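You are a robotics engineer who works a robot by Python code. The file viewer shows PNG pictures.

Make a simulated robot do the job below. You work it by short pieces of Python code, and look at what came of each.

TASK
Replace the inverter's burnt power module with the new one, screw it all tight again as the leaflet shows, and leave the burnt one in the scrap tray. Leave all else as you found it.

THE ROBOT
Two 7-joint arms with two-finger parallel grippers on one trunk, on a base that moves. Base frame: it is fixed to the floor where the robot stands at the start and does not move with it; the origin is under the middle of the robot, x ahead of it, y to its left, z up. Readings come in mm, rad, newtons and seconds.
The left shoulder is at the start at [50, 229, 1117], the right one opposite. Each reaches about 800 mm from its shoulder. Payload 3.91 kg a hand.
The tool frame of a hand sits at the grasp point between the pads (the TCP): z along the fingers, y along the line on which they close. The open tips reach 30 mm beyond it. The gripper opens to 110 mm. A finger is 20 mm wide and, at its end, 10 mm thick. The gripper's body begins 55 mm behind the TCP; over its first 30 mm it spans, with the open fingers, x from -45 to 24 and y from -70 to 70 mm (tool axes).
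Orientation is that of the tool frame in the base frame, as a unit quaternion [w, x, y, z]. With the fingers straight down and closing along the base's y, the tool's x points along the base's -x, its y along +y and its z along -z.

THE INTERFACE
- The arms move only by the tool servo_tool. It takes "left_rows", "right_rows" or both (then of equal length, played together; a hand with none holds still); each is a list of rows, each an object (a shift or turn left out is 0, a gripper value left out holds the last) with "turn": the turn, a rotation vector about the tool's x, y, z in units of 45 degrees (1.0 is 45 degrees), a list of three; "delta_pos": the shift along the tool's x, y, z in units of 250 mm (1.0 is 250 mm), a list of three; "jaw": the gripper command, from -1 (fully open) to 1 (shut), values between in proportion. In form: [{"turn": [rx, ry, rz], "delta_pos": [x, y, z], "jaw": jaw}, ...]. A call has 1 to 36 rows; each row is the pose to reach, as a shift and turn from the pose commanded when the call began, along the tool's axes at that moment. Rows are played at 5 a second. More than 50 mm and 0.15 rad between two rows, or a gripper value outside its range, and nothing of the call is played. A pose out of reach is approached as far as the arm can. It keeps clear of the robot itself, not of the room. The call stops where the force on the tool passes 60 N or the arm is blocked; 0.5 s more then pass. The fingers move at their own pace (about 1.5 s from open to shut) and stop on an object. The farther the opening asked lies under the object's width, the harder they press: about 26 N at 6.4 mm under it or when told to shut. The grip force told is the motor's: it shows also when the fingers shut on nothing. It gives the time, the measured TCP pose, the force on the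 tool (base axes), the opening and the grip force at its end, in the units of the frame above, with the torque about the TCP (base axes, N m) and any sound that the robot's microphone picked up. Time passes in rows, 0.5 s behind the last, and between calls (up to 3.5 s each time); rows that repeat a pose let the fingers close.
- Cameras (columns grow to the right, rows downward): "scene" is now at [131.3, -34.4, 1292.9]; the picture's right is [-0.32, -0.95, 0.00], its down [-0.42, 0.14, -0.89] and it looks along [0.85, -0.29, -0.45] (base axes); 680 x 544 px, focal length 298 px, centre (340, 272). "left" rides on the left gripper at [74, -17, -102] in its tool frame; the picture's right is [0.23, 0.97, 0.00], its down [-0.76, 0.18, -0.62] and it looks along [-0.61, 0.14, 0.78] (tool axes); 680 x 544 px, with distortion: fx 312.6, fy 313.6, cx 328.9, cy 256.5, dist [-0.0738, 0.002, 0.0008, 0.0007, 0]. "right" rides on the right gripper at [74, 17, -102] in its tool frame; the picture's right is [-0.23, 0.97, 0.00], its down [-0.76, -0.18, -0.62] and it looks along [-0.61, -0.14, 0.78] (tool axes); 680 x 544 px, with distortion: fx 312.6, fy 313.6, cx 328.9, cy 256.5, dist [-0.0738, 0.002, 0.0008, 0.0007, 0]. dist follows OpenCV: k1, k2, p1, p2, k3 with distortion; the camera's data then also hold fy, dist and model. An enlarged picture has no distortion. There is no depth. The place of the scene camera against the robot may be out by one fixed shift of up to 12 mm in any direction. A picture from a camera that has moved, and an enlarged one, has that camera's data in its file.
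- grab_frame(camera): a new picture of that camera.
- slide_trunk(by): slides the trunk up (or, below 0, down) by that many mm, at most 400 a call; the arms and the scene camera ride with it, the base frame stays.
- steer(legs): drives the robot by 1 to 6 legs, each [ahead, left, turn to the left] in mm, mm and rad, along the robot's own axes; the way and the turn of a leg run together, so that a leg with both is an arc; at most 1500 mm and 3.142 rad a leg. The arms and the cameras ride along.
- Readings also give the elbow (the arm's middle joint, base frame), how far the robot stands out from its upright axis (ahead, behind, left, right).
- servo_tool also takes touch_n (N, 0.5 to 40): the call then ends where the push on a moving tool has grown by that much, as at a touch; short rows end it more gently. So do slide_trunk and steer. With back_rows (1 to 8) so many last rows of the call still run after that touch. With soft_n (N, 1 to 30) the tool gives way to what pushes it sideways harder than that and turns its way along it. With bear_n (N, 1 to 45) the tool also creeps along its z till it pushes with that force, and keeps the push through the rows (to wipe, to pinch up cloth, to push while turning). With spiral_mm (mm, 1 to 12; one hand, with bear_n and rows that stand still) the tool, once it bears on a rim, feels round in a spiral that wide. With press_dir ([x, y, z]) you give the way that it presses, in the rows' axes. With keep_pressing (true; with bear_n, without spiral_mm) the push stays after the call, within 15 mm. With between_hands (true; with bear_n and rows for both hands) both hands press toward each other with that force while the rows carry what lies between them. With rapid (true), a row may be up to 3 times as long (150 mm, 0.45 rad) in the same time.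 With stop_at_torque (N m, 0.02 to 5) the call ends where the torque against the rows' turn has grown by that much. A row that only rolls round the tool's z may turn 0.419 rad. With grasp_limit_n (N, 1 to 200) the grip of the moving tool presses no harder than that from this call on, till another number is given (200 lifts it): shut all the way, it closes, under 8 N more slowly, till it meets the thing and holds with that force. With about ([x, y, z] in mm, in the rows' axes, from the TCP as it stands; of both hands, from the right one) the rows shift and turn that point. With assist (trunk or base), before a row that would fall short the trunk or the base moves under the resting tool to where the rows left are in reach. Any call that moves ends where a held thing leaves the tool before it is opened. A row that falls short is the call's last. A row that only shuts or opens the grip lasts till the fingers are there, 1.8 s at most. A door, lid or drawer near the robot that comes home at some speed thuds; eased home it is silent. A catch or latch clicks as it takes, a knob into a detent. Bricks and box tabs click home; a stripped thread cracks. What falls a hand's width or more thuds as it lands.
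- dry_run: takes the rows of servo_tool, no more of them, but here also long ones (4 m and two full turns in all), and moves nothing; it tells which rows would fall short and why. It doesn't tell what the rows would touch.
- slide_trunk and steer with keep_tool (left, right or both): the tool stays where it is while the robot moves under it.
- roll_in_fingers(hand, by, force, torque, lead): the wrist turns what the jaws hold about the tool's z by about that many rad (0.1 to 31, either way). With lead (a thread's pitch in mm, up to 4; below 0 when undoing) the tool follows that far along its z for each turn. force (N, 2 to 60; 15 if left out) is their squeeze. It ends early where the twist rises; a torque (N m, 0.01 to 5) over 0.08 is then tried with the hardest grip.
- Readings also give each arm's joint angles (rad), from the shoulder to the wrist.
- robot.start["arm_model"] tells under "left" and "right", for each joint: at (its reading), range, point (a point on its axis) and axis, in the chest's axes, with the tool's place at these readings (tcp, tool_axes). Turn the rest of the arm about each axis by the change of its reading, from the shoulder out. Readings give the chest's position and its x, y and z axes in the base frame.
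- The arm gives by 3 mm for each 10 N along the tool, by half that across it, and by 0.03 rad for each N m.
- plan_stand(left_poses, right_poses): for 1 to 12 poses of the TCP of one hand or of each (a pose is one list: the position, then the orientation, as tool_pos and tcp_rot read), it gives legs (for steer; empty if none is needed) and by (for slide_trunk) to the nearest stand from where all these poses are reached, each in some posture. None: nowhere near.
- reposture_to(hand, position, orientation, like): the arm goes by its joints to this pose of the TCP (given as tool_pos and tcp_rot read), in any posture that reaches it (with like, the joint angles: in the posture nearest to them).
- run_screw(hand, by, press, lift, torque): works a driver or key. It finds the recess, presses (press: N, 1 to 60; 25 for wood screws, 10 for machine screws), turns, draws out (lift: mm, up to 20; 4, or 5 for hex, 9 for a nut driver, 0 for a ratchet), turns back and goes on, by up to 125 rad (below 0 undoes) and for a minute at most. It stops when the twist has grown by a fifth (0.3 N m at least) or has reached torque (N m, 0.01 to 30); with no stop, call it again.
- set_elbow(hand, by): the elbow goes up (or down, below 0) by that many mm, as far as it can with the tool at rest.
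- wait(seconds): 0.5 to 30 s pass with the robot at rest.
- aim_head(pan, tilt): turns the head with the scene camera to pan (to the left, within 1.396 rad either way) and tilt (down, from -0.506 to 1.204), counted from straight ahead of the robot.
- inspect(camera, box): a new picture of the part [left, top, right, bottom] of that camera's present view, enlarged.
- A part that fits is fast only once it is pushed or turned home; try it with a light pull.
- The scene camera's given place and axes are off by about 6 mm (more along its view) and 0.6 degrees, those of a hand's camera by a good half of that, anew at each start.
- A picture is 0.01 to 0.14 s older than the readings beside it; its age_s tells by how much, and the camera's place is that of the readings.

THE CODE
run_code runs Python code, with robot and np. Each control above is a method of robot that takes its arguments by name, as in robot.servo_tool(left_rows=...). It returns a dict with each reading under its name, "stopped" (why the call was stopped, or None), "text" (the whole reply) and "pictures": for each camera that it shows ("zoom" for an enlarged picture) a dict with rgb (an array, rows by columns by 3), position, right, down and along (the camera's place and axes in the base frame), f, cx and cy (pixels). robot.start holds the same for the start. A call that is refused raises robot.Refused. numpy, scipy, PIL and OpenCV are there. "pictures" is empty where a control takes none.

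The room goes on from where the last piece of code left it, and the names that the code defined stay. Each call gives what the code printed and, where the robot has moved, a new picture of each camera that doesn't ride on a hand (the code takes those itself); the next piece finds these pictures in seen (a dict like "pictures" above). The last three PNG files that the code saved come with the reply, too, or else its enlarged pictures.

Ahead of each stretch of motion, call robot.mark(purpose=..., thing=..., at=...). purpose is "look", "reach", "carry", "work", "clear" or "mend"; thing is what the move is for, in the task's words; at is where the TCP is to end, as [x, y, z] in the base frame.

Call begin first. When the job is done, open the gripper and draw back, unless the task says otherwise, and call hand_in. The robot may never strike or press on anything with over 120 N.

Request:
begin()

```text
The code runs in /workdir/runs/start0.
time: 0.0
left_tool_pos: [415.9, -6.4, 1042.5]
left_tcp_rot: [0.0, -0.001, 1.0, 0.0]
left_wrist_force: [-0.1, -0.1, 1.2]
left_torque: [0.0, -0.01, -0.02]
left_grip_width: 110.0
left_grip_force: 0.0
left_joint angles: [1.801, 0.239, -1.48, 1.614, -1.339, 1.703, -1.74]
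left_elbow: [347.5, 281.8, 1190.9]
right_tool_pos: [276.0, -384.3, 1086.4]
right_tcp_rot: [0.0, -0.001, 1.0, 0.0]
right_wrist_force: [0.0, -0.8, 0.2]
right_torque: [0.01, 0.0, 0.04]
right_grip_width: 110.3
right_grip_force: 0.0
right_joint angles: [0.677, 1.627, -0.096, 2.182, -1.171, 2.011, -2.461]
right_elbow: [58.8, -539.4, 1141.6]
trunk travel left (down, up): [-337.0, 166.0]
robot x, y, heading: [1.2, 0.3, 0.001]
stands out: [461.0, 295.0, 338.0, 602.0]
chest position: [-0.1, -0.8, 1118.6]
chest axes: [[1.0, 0.0, 0.0], [0.0, 1.0, 0.0], [0.0, 0.0, 1.0]]
head pan, tilt: [-0.326, 0.464]
at 0 s; pictures: scene
```

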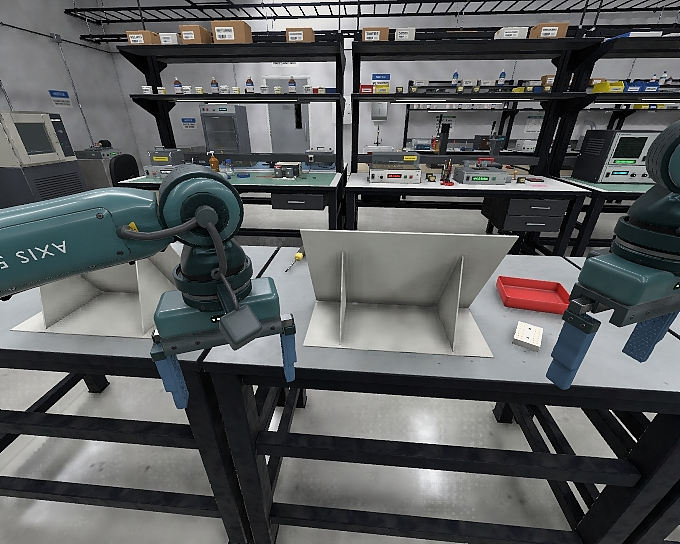

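```python
print(robot.start.keys())
for k,v in robot.start.items():
    if k not in('pictures','text'): print(k,v)
p=robot.start['pictures']
for k in p: print(k,{a:b for a,b in p[k].items() if a!='rgb'})
from PIL import Image
def save(p,name): Image.fromarray(np.asarray(p['rgb']).astype(np.uint8)).save(name)
r=robot.inspect(camera='scene',box=[270,200,590,400]);save(r['pictures']['zoom'],'a.png')
r=robot.grab_frame(camera='left');save(r['pictures']['left'],'b.png')
r=robot.grab_frame(camera='right');save(r['pictures']['right'],'c.png')
```

```text
dict_keys(['stopped', 'text', 'time', 'left_tool_pos', 'left_tcp_rot', 'left_wrist_force', 'left_torque', 'left_grip_width', 'left_grip_force', 'left_joint angles', 'left_elbow', 'right_tool_pos', 'right_tcp_rot', 'right_wrist_force', 'right_torque', 'right_grip_width', 'right_grip_force', 'right_joint angles', 'right_elbow', 'trunk travel left (down, up)', 'robot x, y, heading', 'stands out', 'chest position', 'chest axes', 'head pan, tilt', 'pictures', 'arm_model'])
stopped None
time 0.0
left_tool_pos [415.9, -6.4, 1042.5]
left_tcp_rot [0.0, -0.001, 1.0, 0.0]
left_wrist_force [-0.1, -0.1, 1.2]
left_torque [0.0, -0.01, -0.02]
left_grip_width 110.0
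left_grip_force 0.0
left_joint angles [1.801, 0.239, -1.48, 1.614, -1.339, 1.703, -1.74]
left_elbow [347.5, 281.8, 1190.9]
right_tool_pos [276.0, -384.3, 1086.4]
right_tcp_rot [0.0, -0.001, 1.0, 0.0]
right_wrist_force [0.0, -0.8, 0.2]
right_torque [0.01, 0.0, 0.04]
right_grip_width 110.3
right_grip_force 0.0
right_joint angles [0.677, 1.627, -0.096, 2.182, -1.171, 2.011, -2.461]
right_elbow [58.8, -539.4, 1141.6]
trunk travel left (down, up) [-337.0, 166.0]
robot x, y, heading [1.2, 0.3, 0.001]
stands out [461.0, 295.0, 338.0, 602.0]
chest position [-0.1, -0.8, 1118.6]
chest axes [[1.0, 0.0, 0.0], [0.0, 1.0, 0.0], [0.0, 0.0, 1.0]]
head pan, tilt [-0.326, 0.464]
arm_model {'left': {'at': [1.80066, 0.23876, -1.47952, 1.61513, -1.33902, 1.70362, -1.7394], 'range': [[-1.15192, 2.96706], [-0.40143, 2.56563], [-2.56563, 2.56563], [0.03491, 2.51327], [-2.86234, 2.86234], [-2.00713, 2.00713], [-3.00197, 3.00197]], 'point': [[50.0, 164.6, 0.0], [50.0, 229.0, 0.0], [138.0, 251.0, 20.6], [347.4, 283.0, 71.5], [382.5, 193.0, 88.8], [416.5, -6.3, 115.8], [416.5, -6.3, 60.8]], 'axis': [[0.0, -1.0, 0.0], [-0.2279, 0.0, 0.9737], [-0.9461, -0.2365, -0.2215], [0.248, -0.0886, -0.9647], [-0.1664, 0.9771, -0.1325], [0.9858, 0.1679, -0.0001], [0.0, 0.0001, 1.0]], 'slides': [False, False, False, False, False, False, False], 'tcp': [416.5, -6.3, -74.2], 'tool_axes': [[-1.0, 0.0, 0.0], [0.0, 1.0, -0.0001], [0.0, -0.0001, -1.0]]}, 'right': {'at': [0.67789, 1.62665, -0.09547, 2.18236, -1.17129, 2.00992, -2.46109], 'range': [[-1.15192, 2.96706], [-0.40143, 2.56563], [-2.56563, 2.56563], [0.03491, 2.51327], [-2.86234, 2.86234], [-2.00713, 2.00713], [-3.00197, 3.00197]], 'point': [[50.0, -164.6, 0.0], [50.0, -229.0, 0.0], [46.7, -321.9, 4.0], [55.8, -538.6, 24.5], [132.4, -500.4, 72.4], [276.0, -384.4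, 159.1], [276.0, -384.3, 104.1]], 'axis': [[0.0, -1.0, 0.0], [-0.7789, 0.0, -0.6271], [-0.035, -0.9984, 0.0435], [-0.549, 0.0556, 0.834], [0.7039, 0.5689, 0.4254], [-0.6288, 0.7776, 0.0006], [-0.0002, 0.0007, -1.0]], 'slides': [False, False, False, False, False, False, False], 'tcp': [276.0, -384.2, -30.9], 'tool_axes': [[-1.0, 0.0005, 0.0002], [0.0005, 1.0, 0.0007], [-0.0002, 0.0007, -1.0]]}}
scene {'position': array([ 131.3,  -34.4, 1292.9]), 'right': array([-0.3199, -0.9474,  0.    ]), 'down': array([-0.4235,  0.143 , -0.8945]), 'along': array([ 0.8475, -0.2862, -0.447 ]), 'f': 298.3, 'cx': 340.0, 'cy': 272.0, 'age_s': 0.026}
right {'position': array([ 201.5, -365.7, 1187.1]), 'right': array([0.2278, 0.9737, 0.0011]), 'down': array([ 0.7612, -0.1788,  0.6233]), 'along': array([ 0.6071, -0.1412, -0.782 ]), 'f': 312.6, 'cx': 328.9, 'cy': 256.5, 'fy': 313.6, 'dist': array([-0.0738,  0.002 ,  0.0008,  0.0007,  0.    ]), 'model': 'radial', 'age_s': 0.042}
left {'position': array([ 342.7,  -23. , 1144.5]), 'right': array([-0.2274,  0.9738, -0.0012]), 'down': array([0.7608, 0.1784, 0.624 ]), 'along': array([ 0.6078,  0.1409, -0.7815]), 'f': 312.6, 'cx': 328.9, 'cy': 256.5, 'fy': 313.6, 'dist': array([-0.0738,  0.002 ,  0.0008,  0.0007,  0.    ]), 'model': 'radial', 'age_s': 0.048}
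at 0 s; pictures: a.png, b.png, c.png
```

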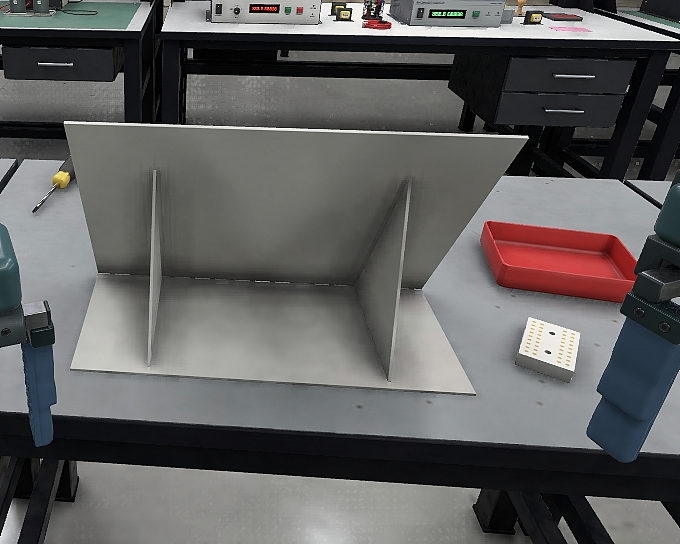

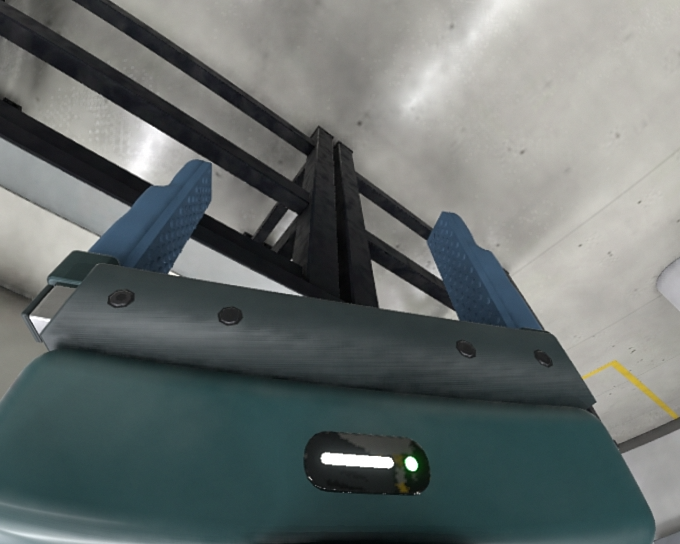

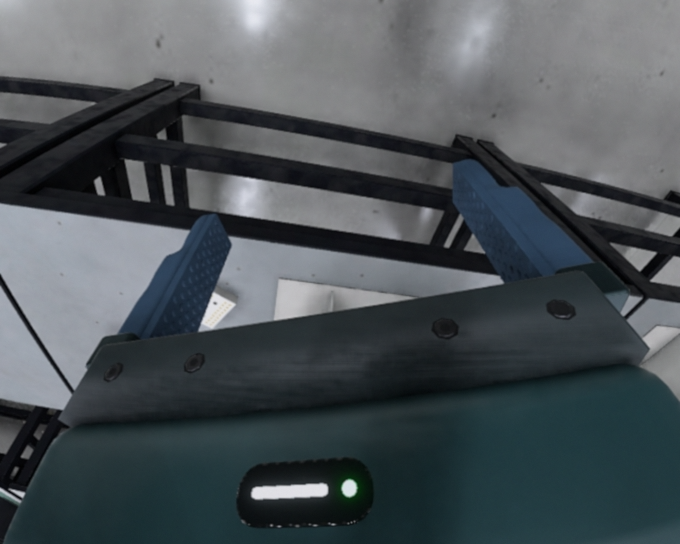

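```python
r=robot.inspect(camera='scene',box=[0,180,320,436]);save(r['pictures']['zoom'],'a.png')
r=robot.inspect(camera='scene',box=[470,240,630,368]);save(r['pictures']['zoom'],'b.png')
r=robot.inspect(camera='scene',box=[240,120,440,280]);save(r['pictures']['zoom'],'c.png')
```

```text
at 0 s; pictures: a.png, b.png, c.png
```

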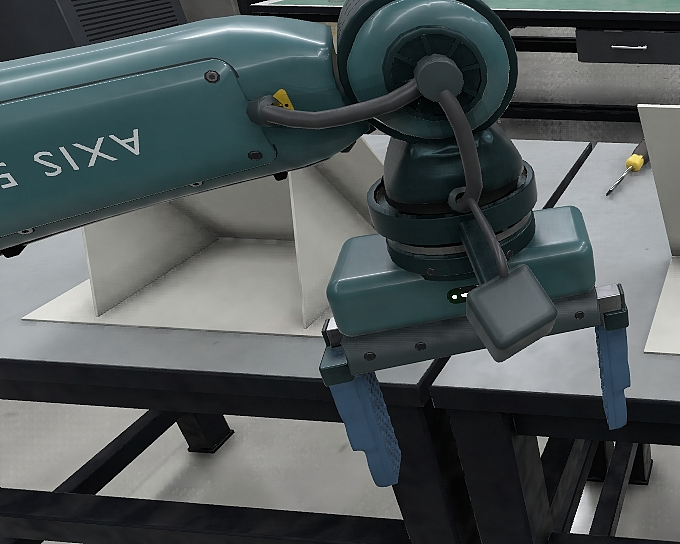

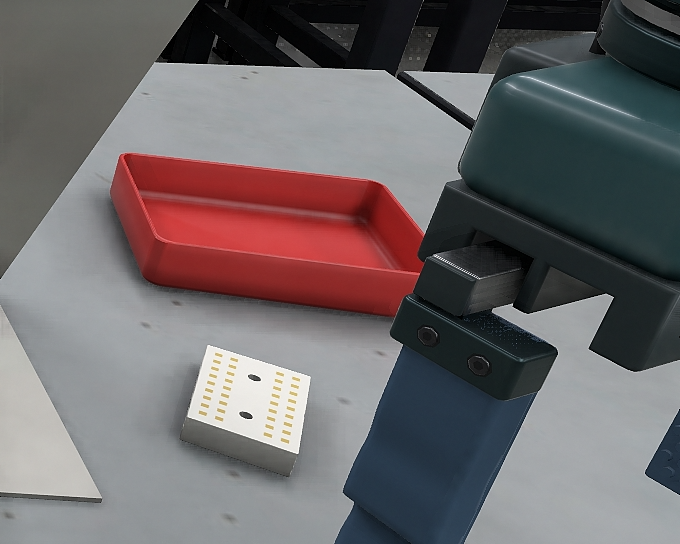

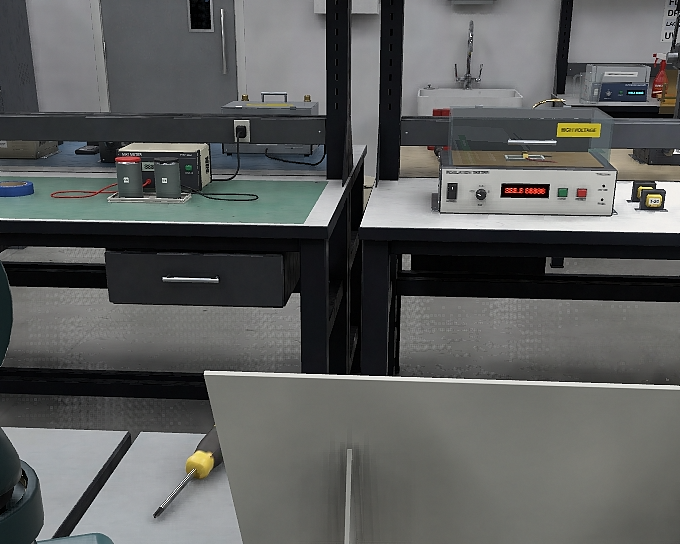

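```python
robot.mark(purpose='look',thing='the bench and the way round it',at=[416,-6,1042])
r=robot.aim_head(pan=0.9,tilt=0.4); print(r['text']); print(r['pictures'].keys())
A=robot.grab_frame(camera='scene')['pictures']['scene'];save(A,'a.png')
r=robot.aim_head(pan=-1.2,tilt=0.4)
B=robot.grab_frame(camera='scene')['pictures']['scene'];save(B,'b.png')
```

```text
time: 1.8
left_tool_pos: [415.9, -6.4, 1042.5]
left_tcp_rot: [0.0, -0.001, 1.0, 0.0]
left_wrist_force: [0.2, 0.3, 0.0]
left_torque: [0.0, 0.01, -0.04]
left_grip_width: 110.0
left_grip_force: 0.1
left_joint angles: [1.801, 0.239, -1.48, 1.614, -1.339, 1.703, -1.74]
left_elbow: [347.5, 281.8, 1190.9]
right_tool_pos: [276.0, -384.3, 1086.4]
right_tcp_rot: [0.0, -0.001, 1.0, 0.0]
right_wrist_force: [0.2, 0.1, 0.5]
right_torque: [-0.01, -0.04, -0.01]
right_grip_width: 110.3
right_grip_force: 0.0
right_joint angles: [0.677, 1.627, -0.096, 2.182, -1.171, 2.011, -2.461]
right_elbow: [58.8, -539.4, 1141.6]
trunk travel left (down, up): [-337.0, 166.0]
robot x, y, heading: [1.2, 0.3, 0.001]
stands out: [461.0, 295.0, 338.0, 602.0]
chest position: [-0.1, -0.8, 1118.6]
chest axes: [[1.0, 0.0, 0.0], [0.0, 1.0, 0.0], [0.0, 0.0, 1.0]]
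head pan, tilt: [0.901, 0.401]
dict_keys([])
at 4 s; pictures: scene, a.png, b.png
```

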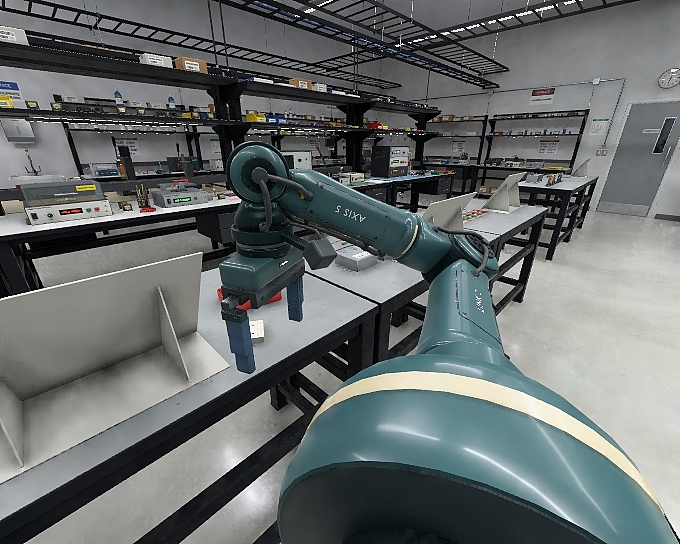

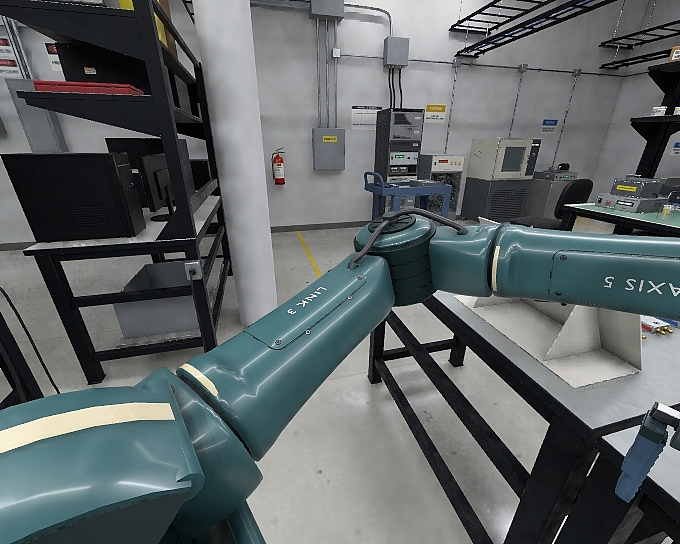

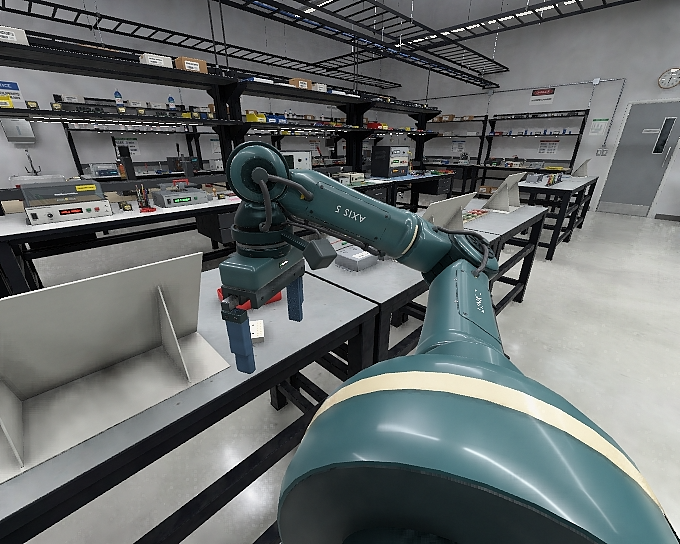

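```python
r=robot.inspect(camera='scene',box=[300,200,420,296]);save(r['pictures']['zoom'],'a.png')
r=robot.inspect(camera='scene',box=[410,150,610,310]);save(r['pictures']['zoom'],'b.png')
for P in (A,B): print({a:b for a,b in P.items() if a!='rgb'})
def ray(P,u,v):
    if 'dist' in P:
        import cv2
        K=np.array([[P['f'],0,P['cx']],[0,P.get('fy',P['f']),P['cy']],[0,0,1]])
        x,y=cv2.undistortPoints(np.array([[[u,v]]],float),K,np.array(P['dist'],float))[0,0]
    else:
        x=(u-P['cx'])/P['f'];y=(v-P['cy'])/P.get('fy',P['f'])
    d=np.array(P['along'])+x*np.array(P['right'])+y*np.array(P['down'])
    return np.array(P['position'],float),d/np.linalg.norm(d)
def hit(P,u,v,z):
    o,d=ray(P,u,v);return o+d*(z-o[2])/d[2]
def proj(P,X):
    d=np.array(X,float)-P['position'];z=d@P['along'];x=d@P['right']/z;y=d@P['down']/z
    if 'dist' in P:
        k1,k2,p1,p2,k3=P['dist'];r2=x*x+y*y;s=1+k1*r2+k2*r2*r2
        x,y=x*s+2*p1*x*y+p2*(r2+2*x*x),y*s+p1*(r2+2*y*y)+2*p2*x*y
    return np.array([P['cx']+P['f']*x,P['cy']+P.get('fy',P['f'])*y])
def tri(obs):
    M=np.zeros((3,3));b=np.zeros(3);rs=[]
    for P,u,v in obs:
        o,d=ray(P,u,v);Q=np.eye(3)-np.outer(d,d);M+=Q;b+=Q@o;rs.append((o,Q))
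    X=np.linalg.solve(M,b);return X,[round(float(np.linalg.norm(Q@(X-o))),2) for o,Q in rs]
S0=robot.start['pictures']['scene']
for n,(u,v) in dict(legA=(374,382),legA2=(457,365),pillar=(258,325),shelf=(95,383),shelf2=(218,345),rack=(395,235)).items(): print(n,hit(A,u,v,0))
print(hit(S0,95,390,0),hit(S0,503,422,0))
for z in (800,850,900):
    print(z,hit(S0,205,362,z),hit(S0,280,247,z),hit(S0,562,257,z),hit(B,378,306,z))
```

```text
{'position': array([  97.1,   85.5, 1299.7]), 'right': array([ 0.7838, -0.621 ,  0.    ]), 'down': array([-0.2423, -0.3058, -0.9207]), 'along': array([ 0.5717,  0.7217, -0.3902]), 'f': 298.3, 'cx': 340.0, 'cy': 272.0, 'age_s': 0.038}
{'position': array([  68.8, -101.7, 1299.7]), 'right': array([-0.9321, -0.3622,  0.    ]), 'down': array([-0.1414,  0.3638, -0.9207]), 'along': array([ 0.3335, -0.8582, -0.3903]), 'f': 298.3, 'cx': 340.0, 'cy': 272.0, 'age_s': 0.027}
legA [1115.33731317 1044.00955815    0.        ]
legA2 [1639.25833164  820.11624623    0.        ]
pillar [ 832.13966262 2052.41463217    0.        ]
shelf [-190.60243909 2068.30302249    0.        ]
shelf2 [ 502.18867935 1987.69414739    0.        ]
rack [3611.32833139 3123.46284872    0.        ]
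[1653.24314303  851.09111234    0.        ] [  794.10003295 -1089.68351638     0.        ]
800 [725.69950541  93.28336364 800.        ] [1386.40896501 -176.98993107  800.        ] [  904.60005316 -1258.57256676   800.        ] [ 269.23315629 -972.34414049  800.        ]
850 [665.40334946  80.33110521 850.        ] [1259.09014121 -162.52554366  850.        ] [  826.15614434 -1134.39194525   850.        ] [ 249.17780746 -885.22745643  850.        ]
900 [605.1071935   67.37884677 900.        ] [1131.77131741 -148.06115625  900.        ] [  747.71223552 -1010.21132375   900.        ] [ 229.12245862 -798.11077237  900.        ]
at 4 s; pictures: a.png, b.png
```

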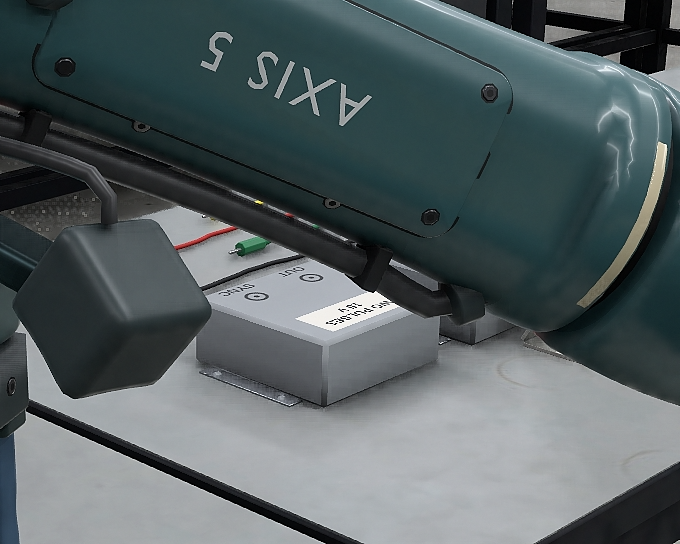

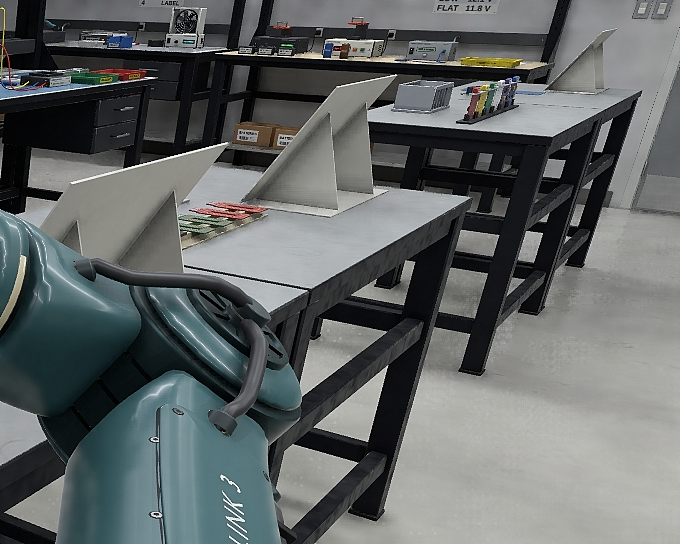

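```python
print(tri([(S0,517,236),(B,202,251)]))
print(tri([(S0,494,357),(B,229,366)]))
U=np.array([0.396,0.918,0]);N=np.array([0.918,-0.396,0])
def un(X): return np.round([X@U,X@N,X[2]])
for n,(u,v) in dict(st1=(304,346),st2=(494,357),mod=(528,345),tray=(505,305),sd=(288,270),lst=(10,330),gap=(205,362),gapf=(280,247),fr=(562,257)).items(): print(n,un(hit(S0,u,v,850)))
for n,(u,v) in dict(a=(578,388),b=(641,372),c=(590,440),d=(447,300)).items(): print('A',n,un(hit(A,u,v,850)))
for n,(u,v) in dict(green_leg=(337,240),g2=(350,240),g3=(575,262)).items(): print(n,un(hit(S0,u,v,0)))
for n,(u,v) in dict(g_edge=(118,183),g_edge2=(338,187),g3=(590,192)).items(): print(n,un(hit(S0,u,v,850)))
for n,(u,v) in dict(g_edge=(565,205),g_edge2=(679,228)).items(): print('A',n,un(hit(A,u,v,850)))
for n,(u,v) in dict(pl=(241,322),pr=(277,320),pc=(258,327),yel=(320,275),yel2=(297,232),sh=(218,348),sh2=(95,383)).items(): print('A',n,un(hit(A,u,v,0)))
im=Image.fromarray(A['rgb']).crop((340,130,680,402)).resize((1020,816),Image.LANCZOS);im.save('a.png')
im=Image.fromarray(S0['rgb']).crop((0,90,340,362)).resize((1020,816),Image.LANCZOS);im.save('b.png')
```

```text
(array([ 553.90363624, -550.2810316 , 1093.32986008]), [2.42, 2.42])
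(array([ 495.59170046, -510.43289985,  840.38557653]), [1.99, 1.99])
st1 [142. 645. 850.]
st2 [-265.  643.  850.]
mod [-355.  689.  850.]
tray [-371.  854.  850.]
sd [ 268. 1018.  850.]
lst [854. 644. 850.]
gap [337. 579. 850.]
gapf [ 349. 1220.  850.]
fr [-714. 1208.  850.]
A a [439. 638. 850.]
A b [439. 814. 850.]
A c [344. 546. 850.]
A d [834. 599. 850.]
green_leg [ 340. 3590.    0.]
g2 [ 180. 3603.    0.]
g3 [-2184.  3143.     0.]
g_edge [2050. 2504.  850.]
g_edge2 [ 228. 2480.  850.]
g3 [-1589.  2442.   850.]
A g_edge [2024. 2483.  850.]
A g_edge2 [1265. 2444.  850.]
A pl [2294. -180.    0.]
A pr [2249.  101.    0.]
A pc [2185.  -49.    0.]
A yel [3053.  619.    0.]
A yel2 [4877.  608.    0.]
A sh [1987. -323.    0.]
A sh2 [1823. -994.    0.]
at 4 s; pictures: a.png, b.png
```

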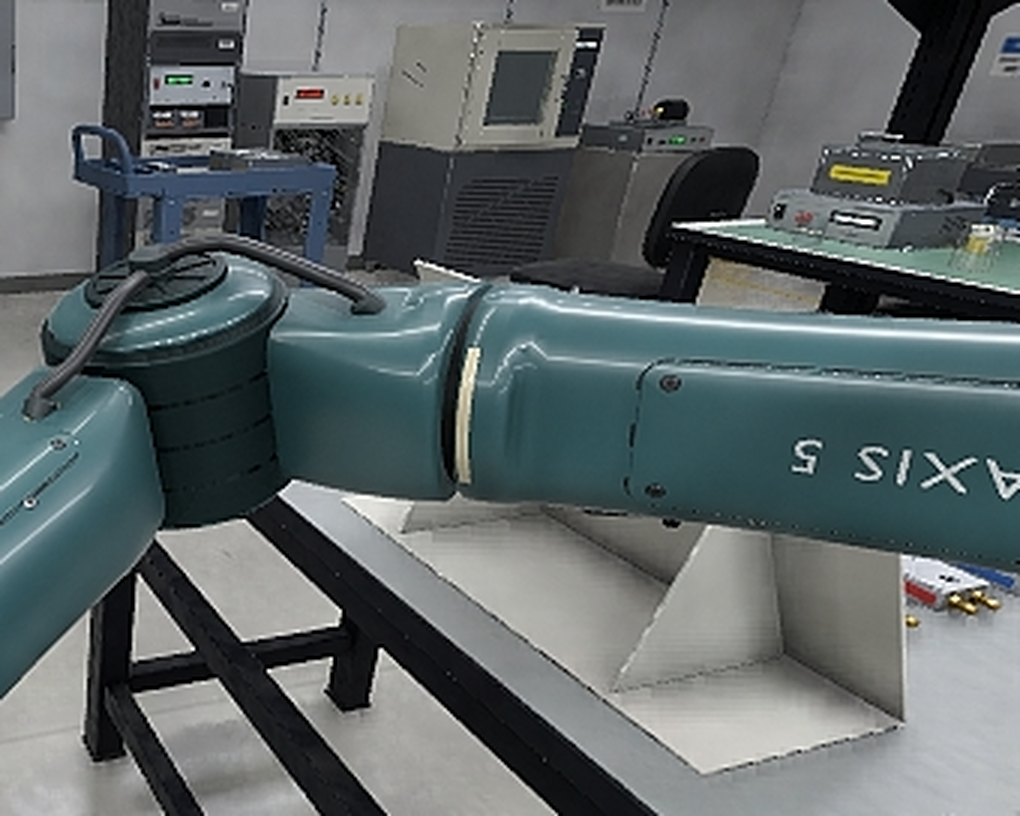

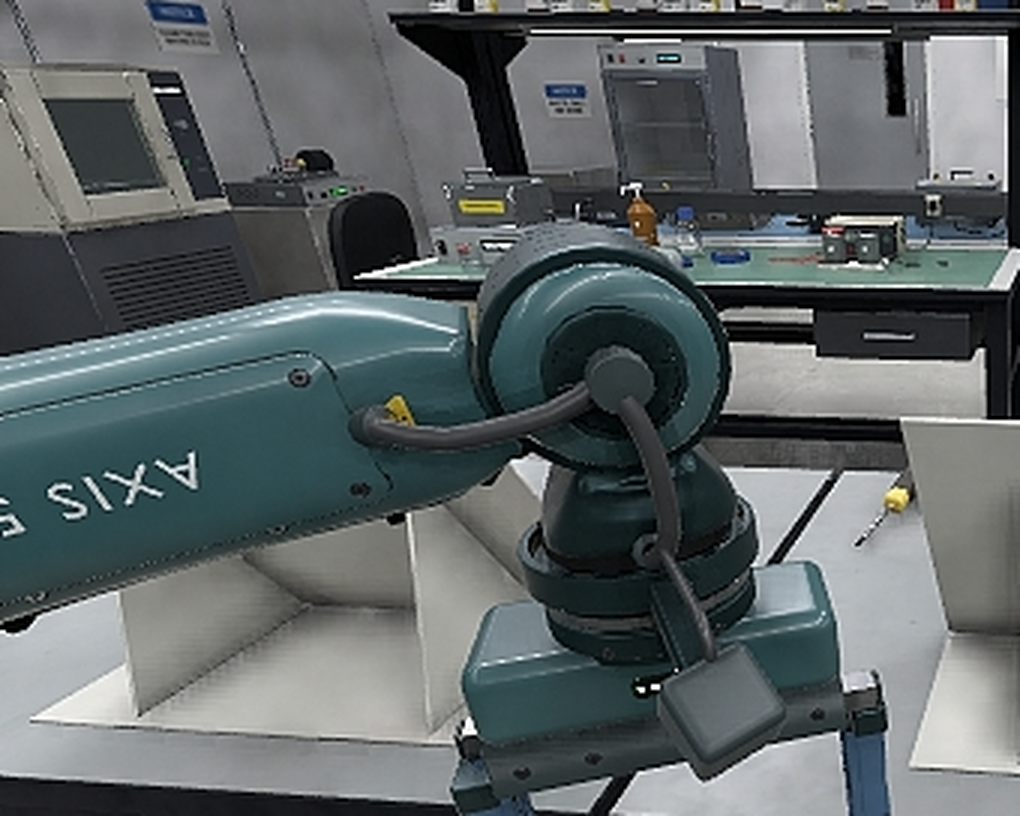

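```python
import math
def pose_un(u,n,deg):
    X=u*U+n*N; return np.array([X[0],X[1],math.atan2(N[1],N[0])+math.radians(deg)])
def leg(a,b):
    th=b[2]-a[2]; c,s=math.cos(a[2]),math.sin(a[2]); d=np.array([c*(b[0]-a[0])+s*(b[1]-a[1]),-s*(b[0]-a[0])+c*(b[1]-a[1])])
    if abs(th)<1e-6: v=d
    else:
        V=np.array([[math.sin(th),-(1-math.cos(th))],[1-math.cos(th),math.sin(th)]])/th; v=np.linalg.solve(V,d)
    return [float(v[0]),float(v[1]),float(th)]
def legs_from(cur,wps):
    out=[];a=np.array(cur,float)
    for b in wps:
        b=np.array(b,float); b[2]=a[2]+(b[2]-a[2]+math.pi)%(2*math.pi)-math.pi
        out.append(leg(a,b));a=b
    return out
cur=r['robot x, y, heading'] if 'robot x, y, heading' in r else [1.2,0.3,0.001]
wps=[pose_un(550,-10,90),pose_un(1300,20,88)]
L=legs_from(cur,wps);print(L,wps)
robot.mark(purpose='reach',thing='the front of the inverter bench',at=[float(wps[-1][0]+180),float(wps[-1][1]+375),1042])
robot.aim_head(pan=-0.6,tilt=0.5)
r=robot.steer(legs=L);print(r['text'])
```

```text
[[479.45552850842404, 328.903927426269, 1.1625404787200506], [750.2748201083148, -16.90309532028453, -0.034906585039887084]] [array([208.62      , 508.86      ,   1.16354048]), array([5.33160000e+02, 1.18548000e+03, 1.12863389e+00])]
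time: 12.7
left_tool_pos: [675.7, 1595.3, 1042.4]
left_tcp_rot: [-0.001, -0.554, 0.833, 0.0]
left_wrist_force: [0.1, -0.1, -0.3]
left_torque: [-0.04, 0.01, 0.0]
left_grip_width: 110.0
left_grip_force: 0.1
left_joint angles: [1.801, 0.239, -1.48, 1.614, -1.339, 1.703, -1.74]
left_elbow: [385.8, 1645.1, 1189.3]
right_tool_pos: [970.3, 1319.1, 1086.7]
right_tcp_rot: [-0.001, -0.552, 0.834, -0.001]
right_wrist_force: [0.5, -0.1, -0.7]
right_torque: [0.02, -0.01, -0.01]
right_grip_width: 110.3
right_grip_force: 0.1
right_joint angles: [0.677, 1.627, -0.096, 2.182, -1.171, 2.011, -2.461]
right_elbow: [1032.3, 1053.9, 1139.9]
trunk travel left (down, up): [-337.0, 166.0]
robot x, y, heading: [505.9, 1214.2, 1.17]
stands out: [462.0, 295.0, 338.0, 602.0]
chest position: [510.0, 1213.8, 1117.7]
chest axes: [[0.3879, 0.9217, -0.0006], [-0.9217, 0.3879, 0.0001], [0.0003, 0.0006, 1.0]]
head pan, tilt: [-0.599, 0.499]
cut short: leg 1
at 13 s; pictures: scene
```

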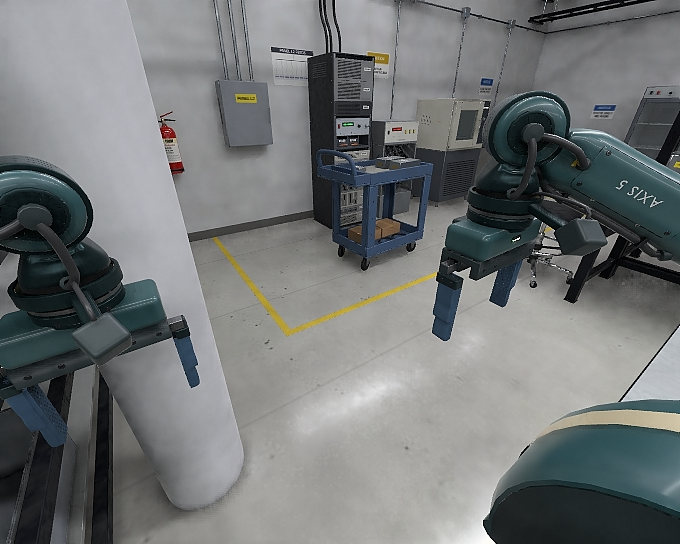

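```python
C=seen['scene'];print({a:b for a,b in C.items() if a!='rgb'}); print(r['stopped'])
print('robot',un(np.array([505.9,1214.2,0])))
for n,(u,v) in dict(p1=(243,460),p2=(225,495),p3=(190,511),p4=(168,498),yel=(289,332),cart=(364,268),cart2=(411,251),gleg=(570,302),chair=(533,287),chair2=(570,280)).items(): print(n,un(hit(C,u,v,0)))
for n,(u,v) in dict(e1=(679,325),e2=(620,400)).items(): print(n,un(hit(C,u,v,838)))
r=robot.inspect(camera='scene',box=[480,220,680,420]);save(r['pictures']['zoom'],'a.png')
```

```text
{'position': array([ 610. , 1299.2, 1289.1]), 'right': array([ 5.425e-01, -8.401e-01,  3.000e-04]), 'down': array([-0.4018, -0.2598, -0.8781]), 'along': array([ 0.7377,  0.4762, -0.4785]), 'f': 298.3, 'cx': 340.0, 'cy': 272.0, 'age_s': 0.035}
None
robot [1315.  -16.    0.]
p1 [2258.  109.   -0.]
p2 [2169.   11.    0.]
p3 [2187. -110.    0.]
p4 [2278. -171.    0.]
yel [2899.  622.    0.]
cart [3340. 1590.    0.]
cart2 [3368. 2227.    0.]
gleg [2026. 2554.    0.]
chair [2296. 2544.    0.]
chair2 [2178. 2928.    0.]
e1 [1453. 1031.  838.]
e2 [1453.  654.  838.]
at 13 s; pictures: a.png
```

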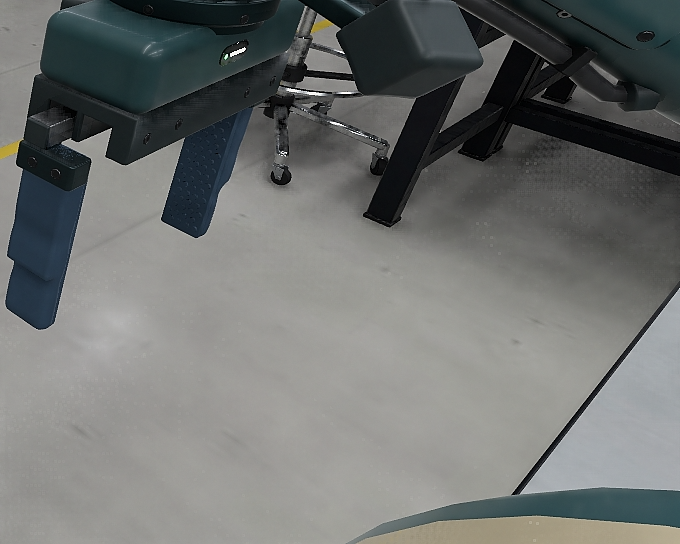

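```python
print(proj(A,854*U+725*N+[0,0,1093]))
def where(r):
    x,y,h=r['robot x, y, heading'];X=np.array([x,y,0]);return round(X@U),round(X@N),round(math.degrees(h-math.atan2(N[1],N[0])),1)
cur=[505.9,1214.2,1.17]
wps=[pose_un(1600,40,38),pose_un(1900,480,30)]
L=legs_from(cur,wps);print(L)
robot.mark(purpose='reach',thing='the front of the inverter bench',at=[float(wps[-1][0]+410),float(wps[-1][1]+50),1042])
r=robot.steer(legs=L);print(r['stopped'],r['text'].splitlines()[-3:],where(r));cur=r['robot x, y, heading']
```

```text
[491.55595185 220.33357043]
[[290.5500777280568, 75.66143129949027, -0.9140307323170016], [532.8446371859527, 2.6679475789127127, -0.13962634015954656]]
None ['chest position: [1192.4, 1553.0, 1117.6]', 'chest axes: [[0.9938, 0.1113, 0.0007], [-0.1113, 0.9938, 0.0], [-0.0007, -0.0001, 1.0]]', 'head pan, tilt: [-0.599, 0.497]'] (1899, 481, 29.8)
at 18 s; pictures: scene
```

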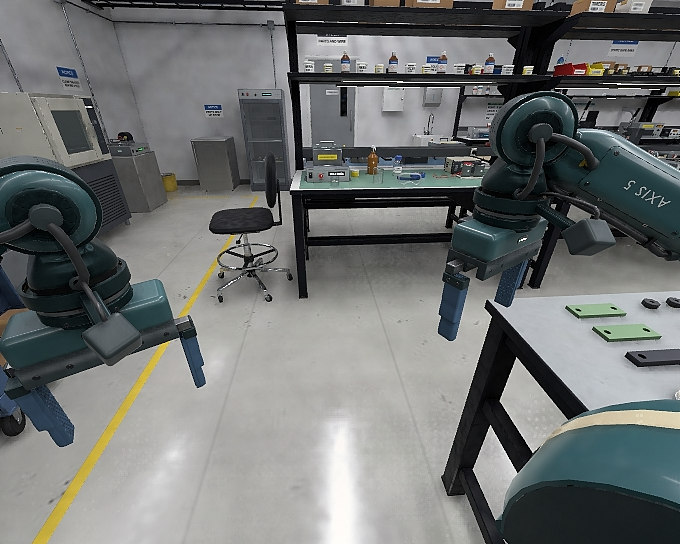

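```python
C=seen['scene']
print(un(hit(C,486,301,838)),un(hit(C,303,298,0)))
wps=[pose_un(1970,1250,-8),pose_un(1400,1860,-90)]
L=legs_from(cur,wps);print(L)
robot.mark(purpose='reach',thing='the front of the inverter bench',at=[float(wps[-1][0]-165),float(wps[-1][1]-380),1042])
r=robot.steer(legs=L);print(r['stopped'],r['text'].splitlines()[-1:],where(r));cur=r['robot x, y, heading']
```

```text
[1459. 1244.  838.] [2035. 2576.    0.]
[[781.9589764172807, -77.36228050846853, -0.658882188234393], [905.5147359810004, 94.23855654663011, -1.4311699866353504]]
None ['cut short: leg 2'] (1389, 1873, -90.1)
at 27 s; pictures: scene
```

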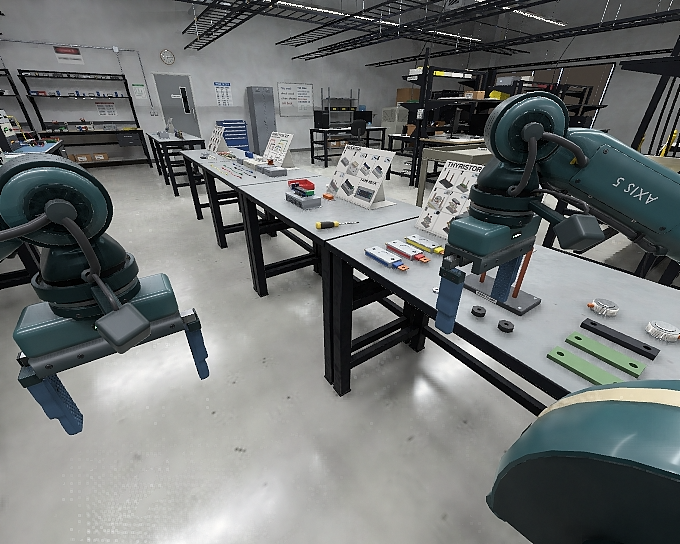

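```python
D=seen['scene']
z=robot.inspect(camera='scene',box=[275,135,405,239])['pictures']['zoom'];save(z,'a.png');Z1=z
z=robot.inspect(camera='scene',box=[275,165,365,237])['pictures']['zoom'];save(z,'b.png');Z2=z
for n,(u,v) in dict(inv=(303,205),sd=(325,226),front=(325,241),front2=(238,187)).items(): print(n,un(hit(D,u,v,838)))
```

```text
inv [-151. 1081.  838.]
sd [ 196. 1158.  838.]
front [ 342. 1248.  838.]
front2 [-771. 1236.  838.]
at 27 s; pictures: a.png, b.png
```

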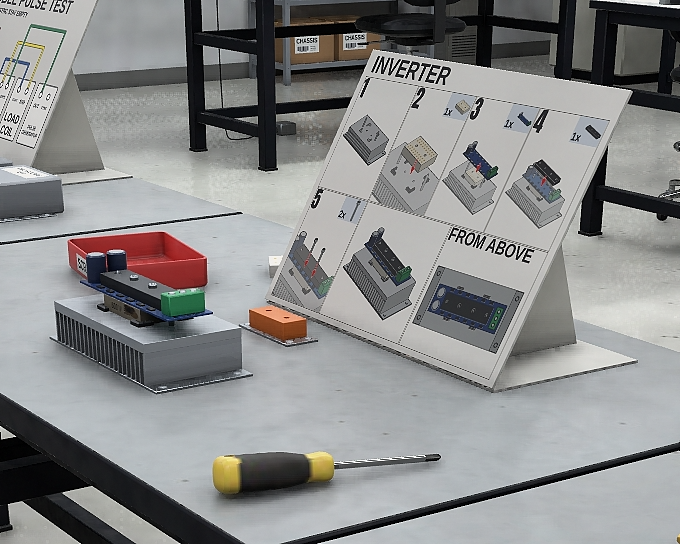

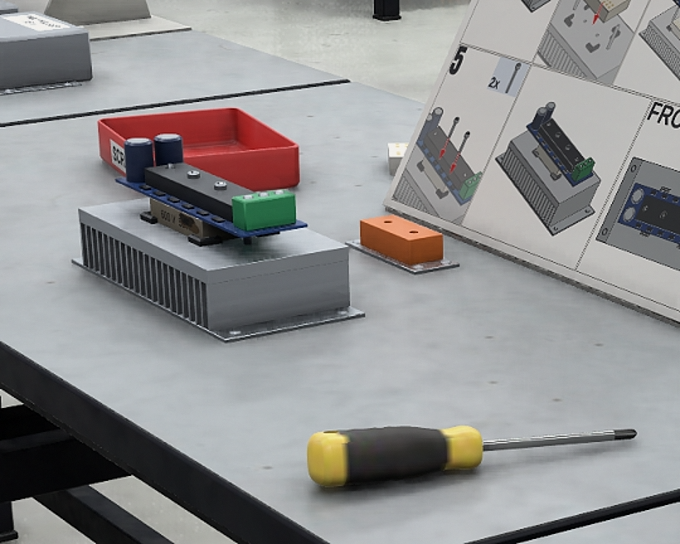

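```python
wps=[pose_un(450,1870,-95),pose_un(30,1730,-180)]
L=legs_from(cur,wps);print(L)
robot.mark(purpose='reach',thing='the front of the inverter bench',at=[float(wps[-1][0]-380),float(wps[-1][1]+170),1042])
r=robot.steer(legs=L);print(r['stopped'],r['text'],where(r));cur=r['robot x, y, heading']
```

```text
[[939.0915829006813, 38.341336682325895, -0.08531863746945989], [424.77275269626796, 236.08622893418814, -1.4835298641951802]]
None time: 35.5
left_tool_pos: [1211.5, -478.1, 1043.4]
left_tcp_rot: [0.0, 0.979, -0.202, 0.0]
left_wrist_force: [-0.5, -0.2, 0.1]
left_torque: [0.01, -0.04, 0.01]
left_grip_width: 110.0
left_grip_force: 0.1
left_joint angles: [1.801, 0.239, -1.48, 1.614, -1.339, 1.703, -1.74]
left_elbow: [1162.0, -772.2, 1187.9]
right_tool_pos: [1490.0, -187.1, 1087.0]
right_tcp_rot: [0.0, 0.979, -0.202, 0.0]
right_wrist_force: [-0.2, 0.5, 0.9]
right_torque: [0.0, -0.01, 0.01]
right_grip_width: 110.3
right_grip_force: 0.0
right_joint angles: [0.677, 1.627, -0.096, 2.182, -1.171, 2.009, -2.461]
right_elbow: [1755.0, -132.4, 1144.3]
trunk travel left (down, up): [-337.0, 166.0]
robot x, y, heading: [1593.1, -650.4, 2.732]
stands out: [462.0, 295.0, 338.0, 602.0]
chest position: [1591.4, -648.4, 1117.1]
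chest axes: [[-0.9184, 0.3956, -0.0003], [-0.3956, -0.9184, 0.0002], [-0.0002, 0.0003, 1.0]]
head pan, tilt: [-0.599, 0.497]
cut short: leg 2 (34, 1720, 179.9)
at 36 s; pictures: scene
```

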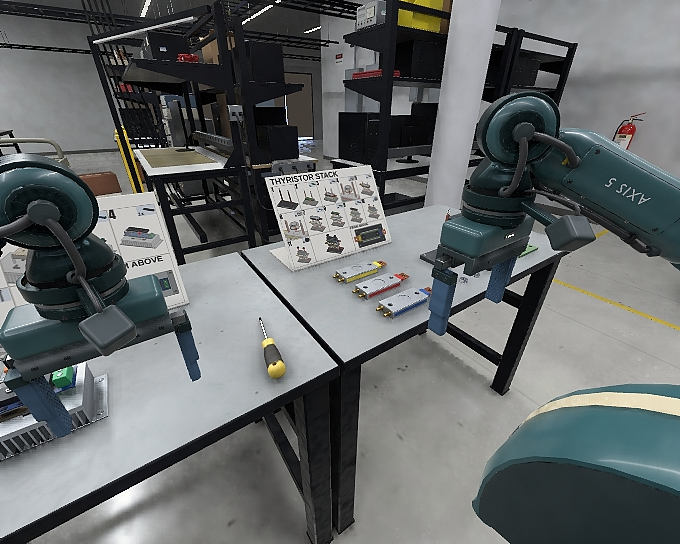

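```python
from scipy.spatial.transform import Rotation as Rot, Slerp
N=N/np.linalg.norm(N);U=U/np.linalg.norm(U)
RW=np.array([-N,-U,[0,0,1.]]).T; OW=1720*N      # work frame: x toward bench, y left
def w2b(p): return OW+RW@np.array(p,float)
def b2w(p): return RW.T@(np.array(p,float)-OW)
def q2R(q): return Rot.from_quat([q[1],q[2],q[3],q[0]]).as_matrix()
def R2q(R): x,y,z,w=Rot.from_matrix(R).as_quat();return [w,x,y,z]
def Wpic(P):
    Q=dict(P);Q['position']=b2w(P['position'])
    for k in('right','down','along'):Q[k]=RW.T@np.array(P[k])
    return Q
def Rz(d): return Rot.from_euler('z',d,degrees=True).as_matrix()
def Ry(d): return Rot.from_euler('y',d,degrees=True).as_matrix()
def Rx(d): return Rot.from_euler('x',d,degrees=True).as_matrix()
DOWN=np.diag([-1.,1,-1])
ST={}
def upd(r):
    for k,v in r.items():
        if k not in('pictures',): ST[k]=v
    return r
upd(r)
def pose(h): return b2w(ST[h+'_tool_pos']),RW.T@q2R(ST[h+'_tcp_rot'])
def jaw(mm): return float(np.clip(1-2*mm/110,-1,1))
def show(h=None):
    for hh in ([h] if h else ['left','right']):
        p,R=pose(hh)
        print(hh,'p',p.round(1),'z',R[:,2].round(3),'x',R[:,0].round(3),'F',(RW.T@ST[hh+'_wrist_force']).round(1),'T',(RW.T@ST[hh+'_torque']).round(2),'w',ST[hh+'_grip_width'],'gf',ST[hh+'_grip_force'],'q',ST[hh+'_joint angles'],'el',b2w(ST[hh+'_elbow']).round())
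    print('stopped:',ST['stopped'],'| t',ST['time'],'|',[l for l in ST['text'].splitlines() if not l.startswith(('left_','right_','time','trunk','robot x','stands','chest','head'))])
def mkrows(h,poses,jaws=None,start=None):
    p0,R0=start if start is not None else pose(h);rows=[]
    for i,(p,R) in enumerate(poses):
        row={'delta_pos':(R0.T@(np.array(p)-p0)/250).tolist(),'turn':(Rot.from_matrix(R0.T@R).as_rotvec()/(np.pi/4)).tolist()}
        if jaws is not None and jaws[i] is not None: row['jaw']=jaws[i]
        rows.append(row)
    return rows
def path(h,wps,v=40,w=0.12,start=None,n=None,smooth=True):
    """poses through waypoints, eased, corners rounded; v mm and w rad a row at most"""
    p0,R0=start if start is not None else pose(h)
    Ps=[p0]+[np.array(a,float) for a,b in wps];Rs=[R0]
    for a,b in wps: Rs.append(Rs[-1] if b is None else b)
    d=[max(np.linalg.norm(Ps[i+1]-Ps[i])/v,Rot.from_matrix(Rs[i].T@Rs[i+1]).magnitude()/w,1e-3) for i in range(len(wps))]
    s=np.r_[0,np.cumsum(d)];T=s[-1]
    ramp=min(2.,T) if smooth else 0
    tot=T+ramp; k=n or max(1,int(np.ceil(tot)))
    def prof(t):
        if ramp==0: return t
        if t<ramp: return t*t/(2*ramp)
        if t>tot-ramp: return T-(tot-t)**2/(2*ramp)
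        return t-ramp/2
    sl=Slerp(s,Rot.from_matrix(np.array(Rs)));out=[]
    for i in range(1,k+1):
        x=min(max(prof(tot*i/k),0),T)
        out.append((np.array([np.interp(x,s,[P[j] for P in Ps]) for j in range(3)]),sl(x).as_matrix()))
    return out
def go(h,wps,j=None,v=40,w=0.12,hold=0,smooth=True,**kw):
    ps=path(h,wps,v,w,smooth=smooth);ps+= [ps[-1]]*hold
    r=robot.servo_tool(**{h+'_rows':mkrows(h,ps,[j]*len(ps))},**kw);return upd(r)
def dry(h,wps,v=40,w=0.12):
    ps=path(h,wps,v,w); r=robot.dry_run(**{h+'_rows':mkrows(h,ps)});print(len(ps),r['text'])
def mark(p,t,at): robot.mark(purpose=p,thing=t,at=[float(a) for a in w2b(at)])
def zoom(cam,box,name=None):
    z=Wpic(robot.inspect(camera=cam,box=[float(b) for b in box])['pictures']['zoom'])
    if name: save(z,name)
    return z
def grab(cam,name=None):
    z=Wpic(robot.grab_frame(camera=cam)['pictures'][cam])
    if name: save(z,name)
    return z
show()
E=Wpic(seen['scene']); E1=zoom('scene',[235,300,335,380],'a.png')
mark('reach','the inverter',[380,360,1060])
go('left',[([380,360,1060],DOWN)]);upd(robot.aim_head(pan=0.1,tilt=0.68));show()
```

```text
left p [ 418.2  -40.9 1043.4] z [ 0.  0. -1.] x [-1. -0.  0.] F [0.4 0.4 0.1] T [-0.03  0.03  0.01] w 110.0 gf 0.1 q [1.801, 0.239, -1.48, 1.614, -1.339, 1.703, -1.74] el [ 347.  249. 1188.]
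right p [ 277.8 -418.4 1087. ] z [ 0.  0. -1.] x [-1. -0.  0.] F [ 0.4 -0.4  0.9] T [-0.    0.01  0.01] w 110.3 gf 0.0 q [0.677, 1.627, -0.096, 2.182, -1.171, 2.009, -2.461] el [  56. -574. 1144.]
stopped: None | t 35.5 | ['cut short: leg 2']
left p [ 378.8  358.  1060.2] z [ 0.  0. -1.] x [-1. -0.  0.] F [-0.7  0.4 -0.1] T [-0.01 -0.04 -0.01] w 110.0 gf 0.1 q [1.782, 1.356, -1.372, 1.89, -1.393, 1.937, -2.571] el [ 135.  491. 1138.]
right p [ 277.6 -418.1 1087.1] z [ 0.  0. -1.] x [-1. -0.  0.] F [-0.9  0.1  0.4] T [-0.03  0.01 -0.01] w 110.3 gf 0.0 q [0.674, 1.618, -0.086, 2.182, -1.173, 2.019, -2.457] el [  61. -574. 1142.]
stopped: None | t 40.0 | []
at 40 s; pictures: scene, a.png
```

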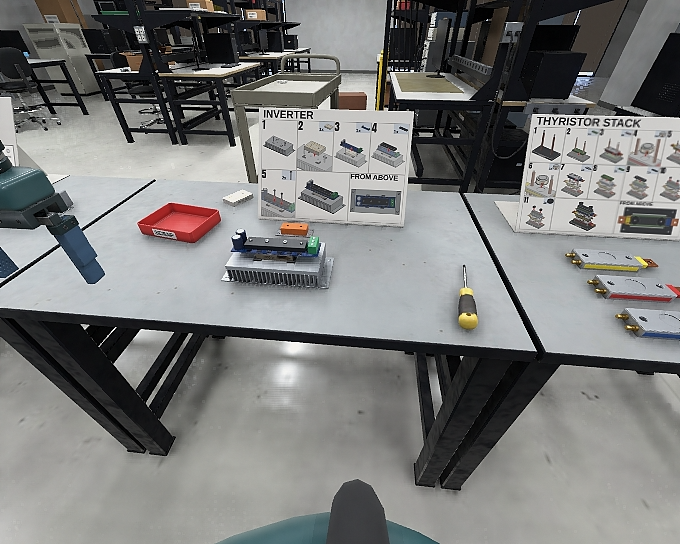

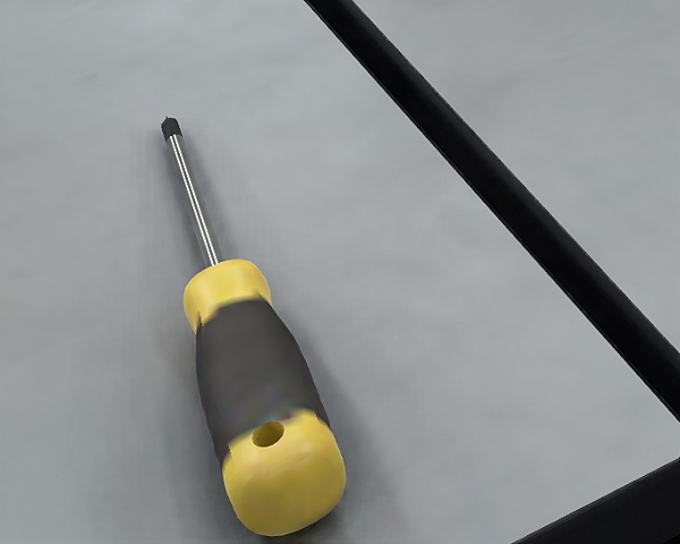

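```python
F=Wpic(seen['scene'])
F1=zoom('scene',[255,105,415,233],'a.png')
F2=zoom('scene',[215,205,340,305],'b.png')
F3=zoom('scene',[130,165,270,277],'c.png')
```

```text
at 40 s; pictures: a.png, b.png, c.png
```

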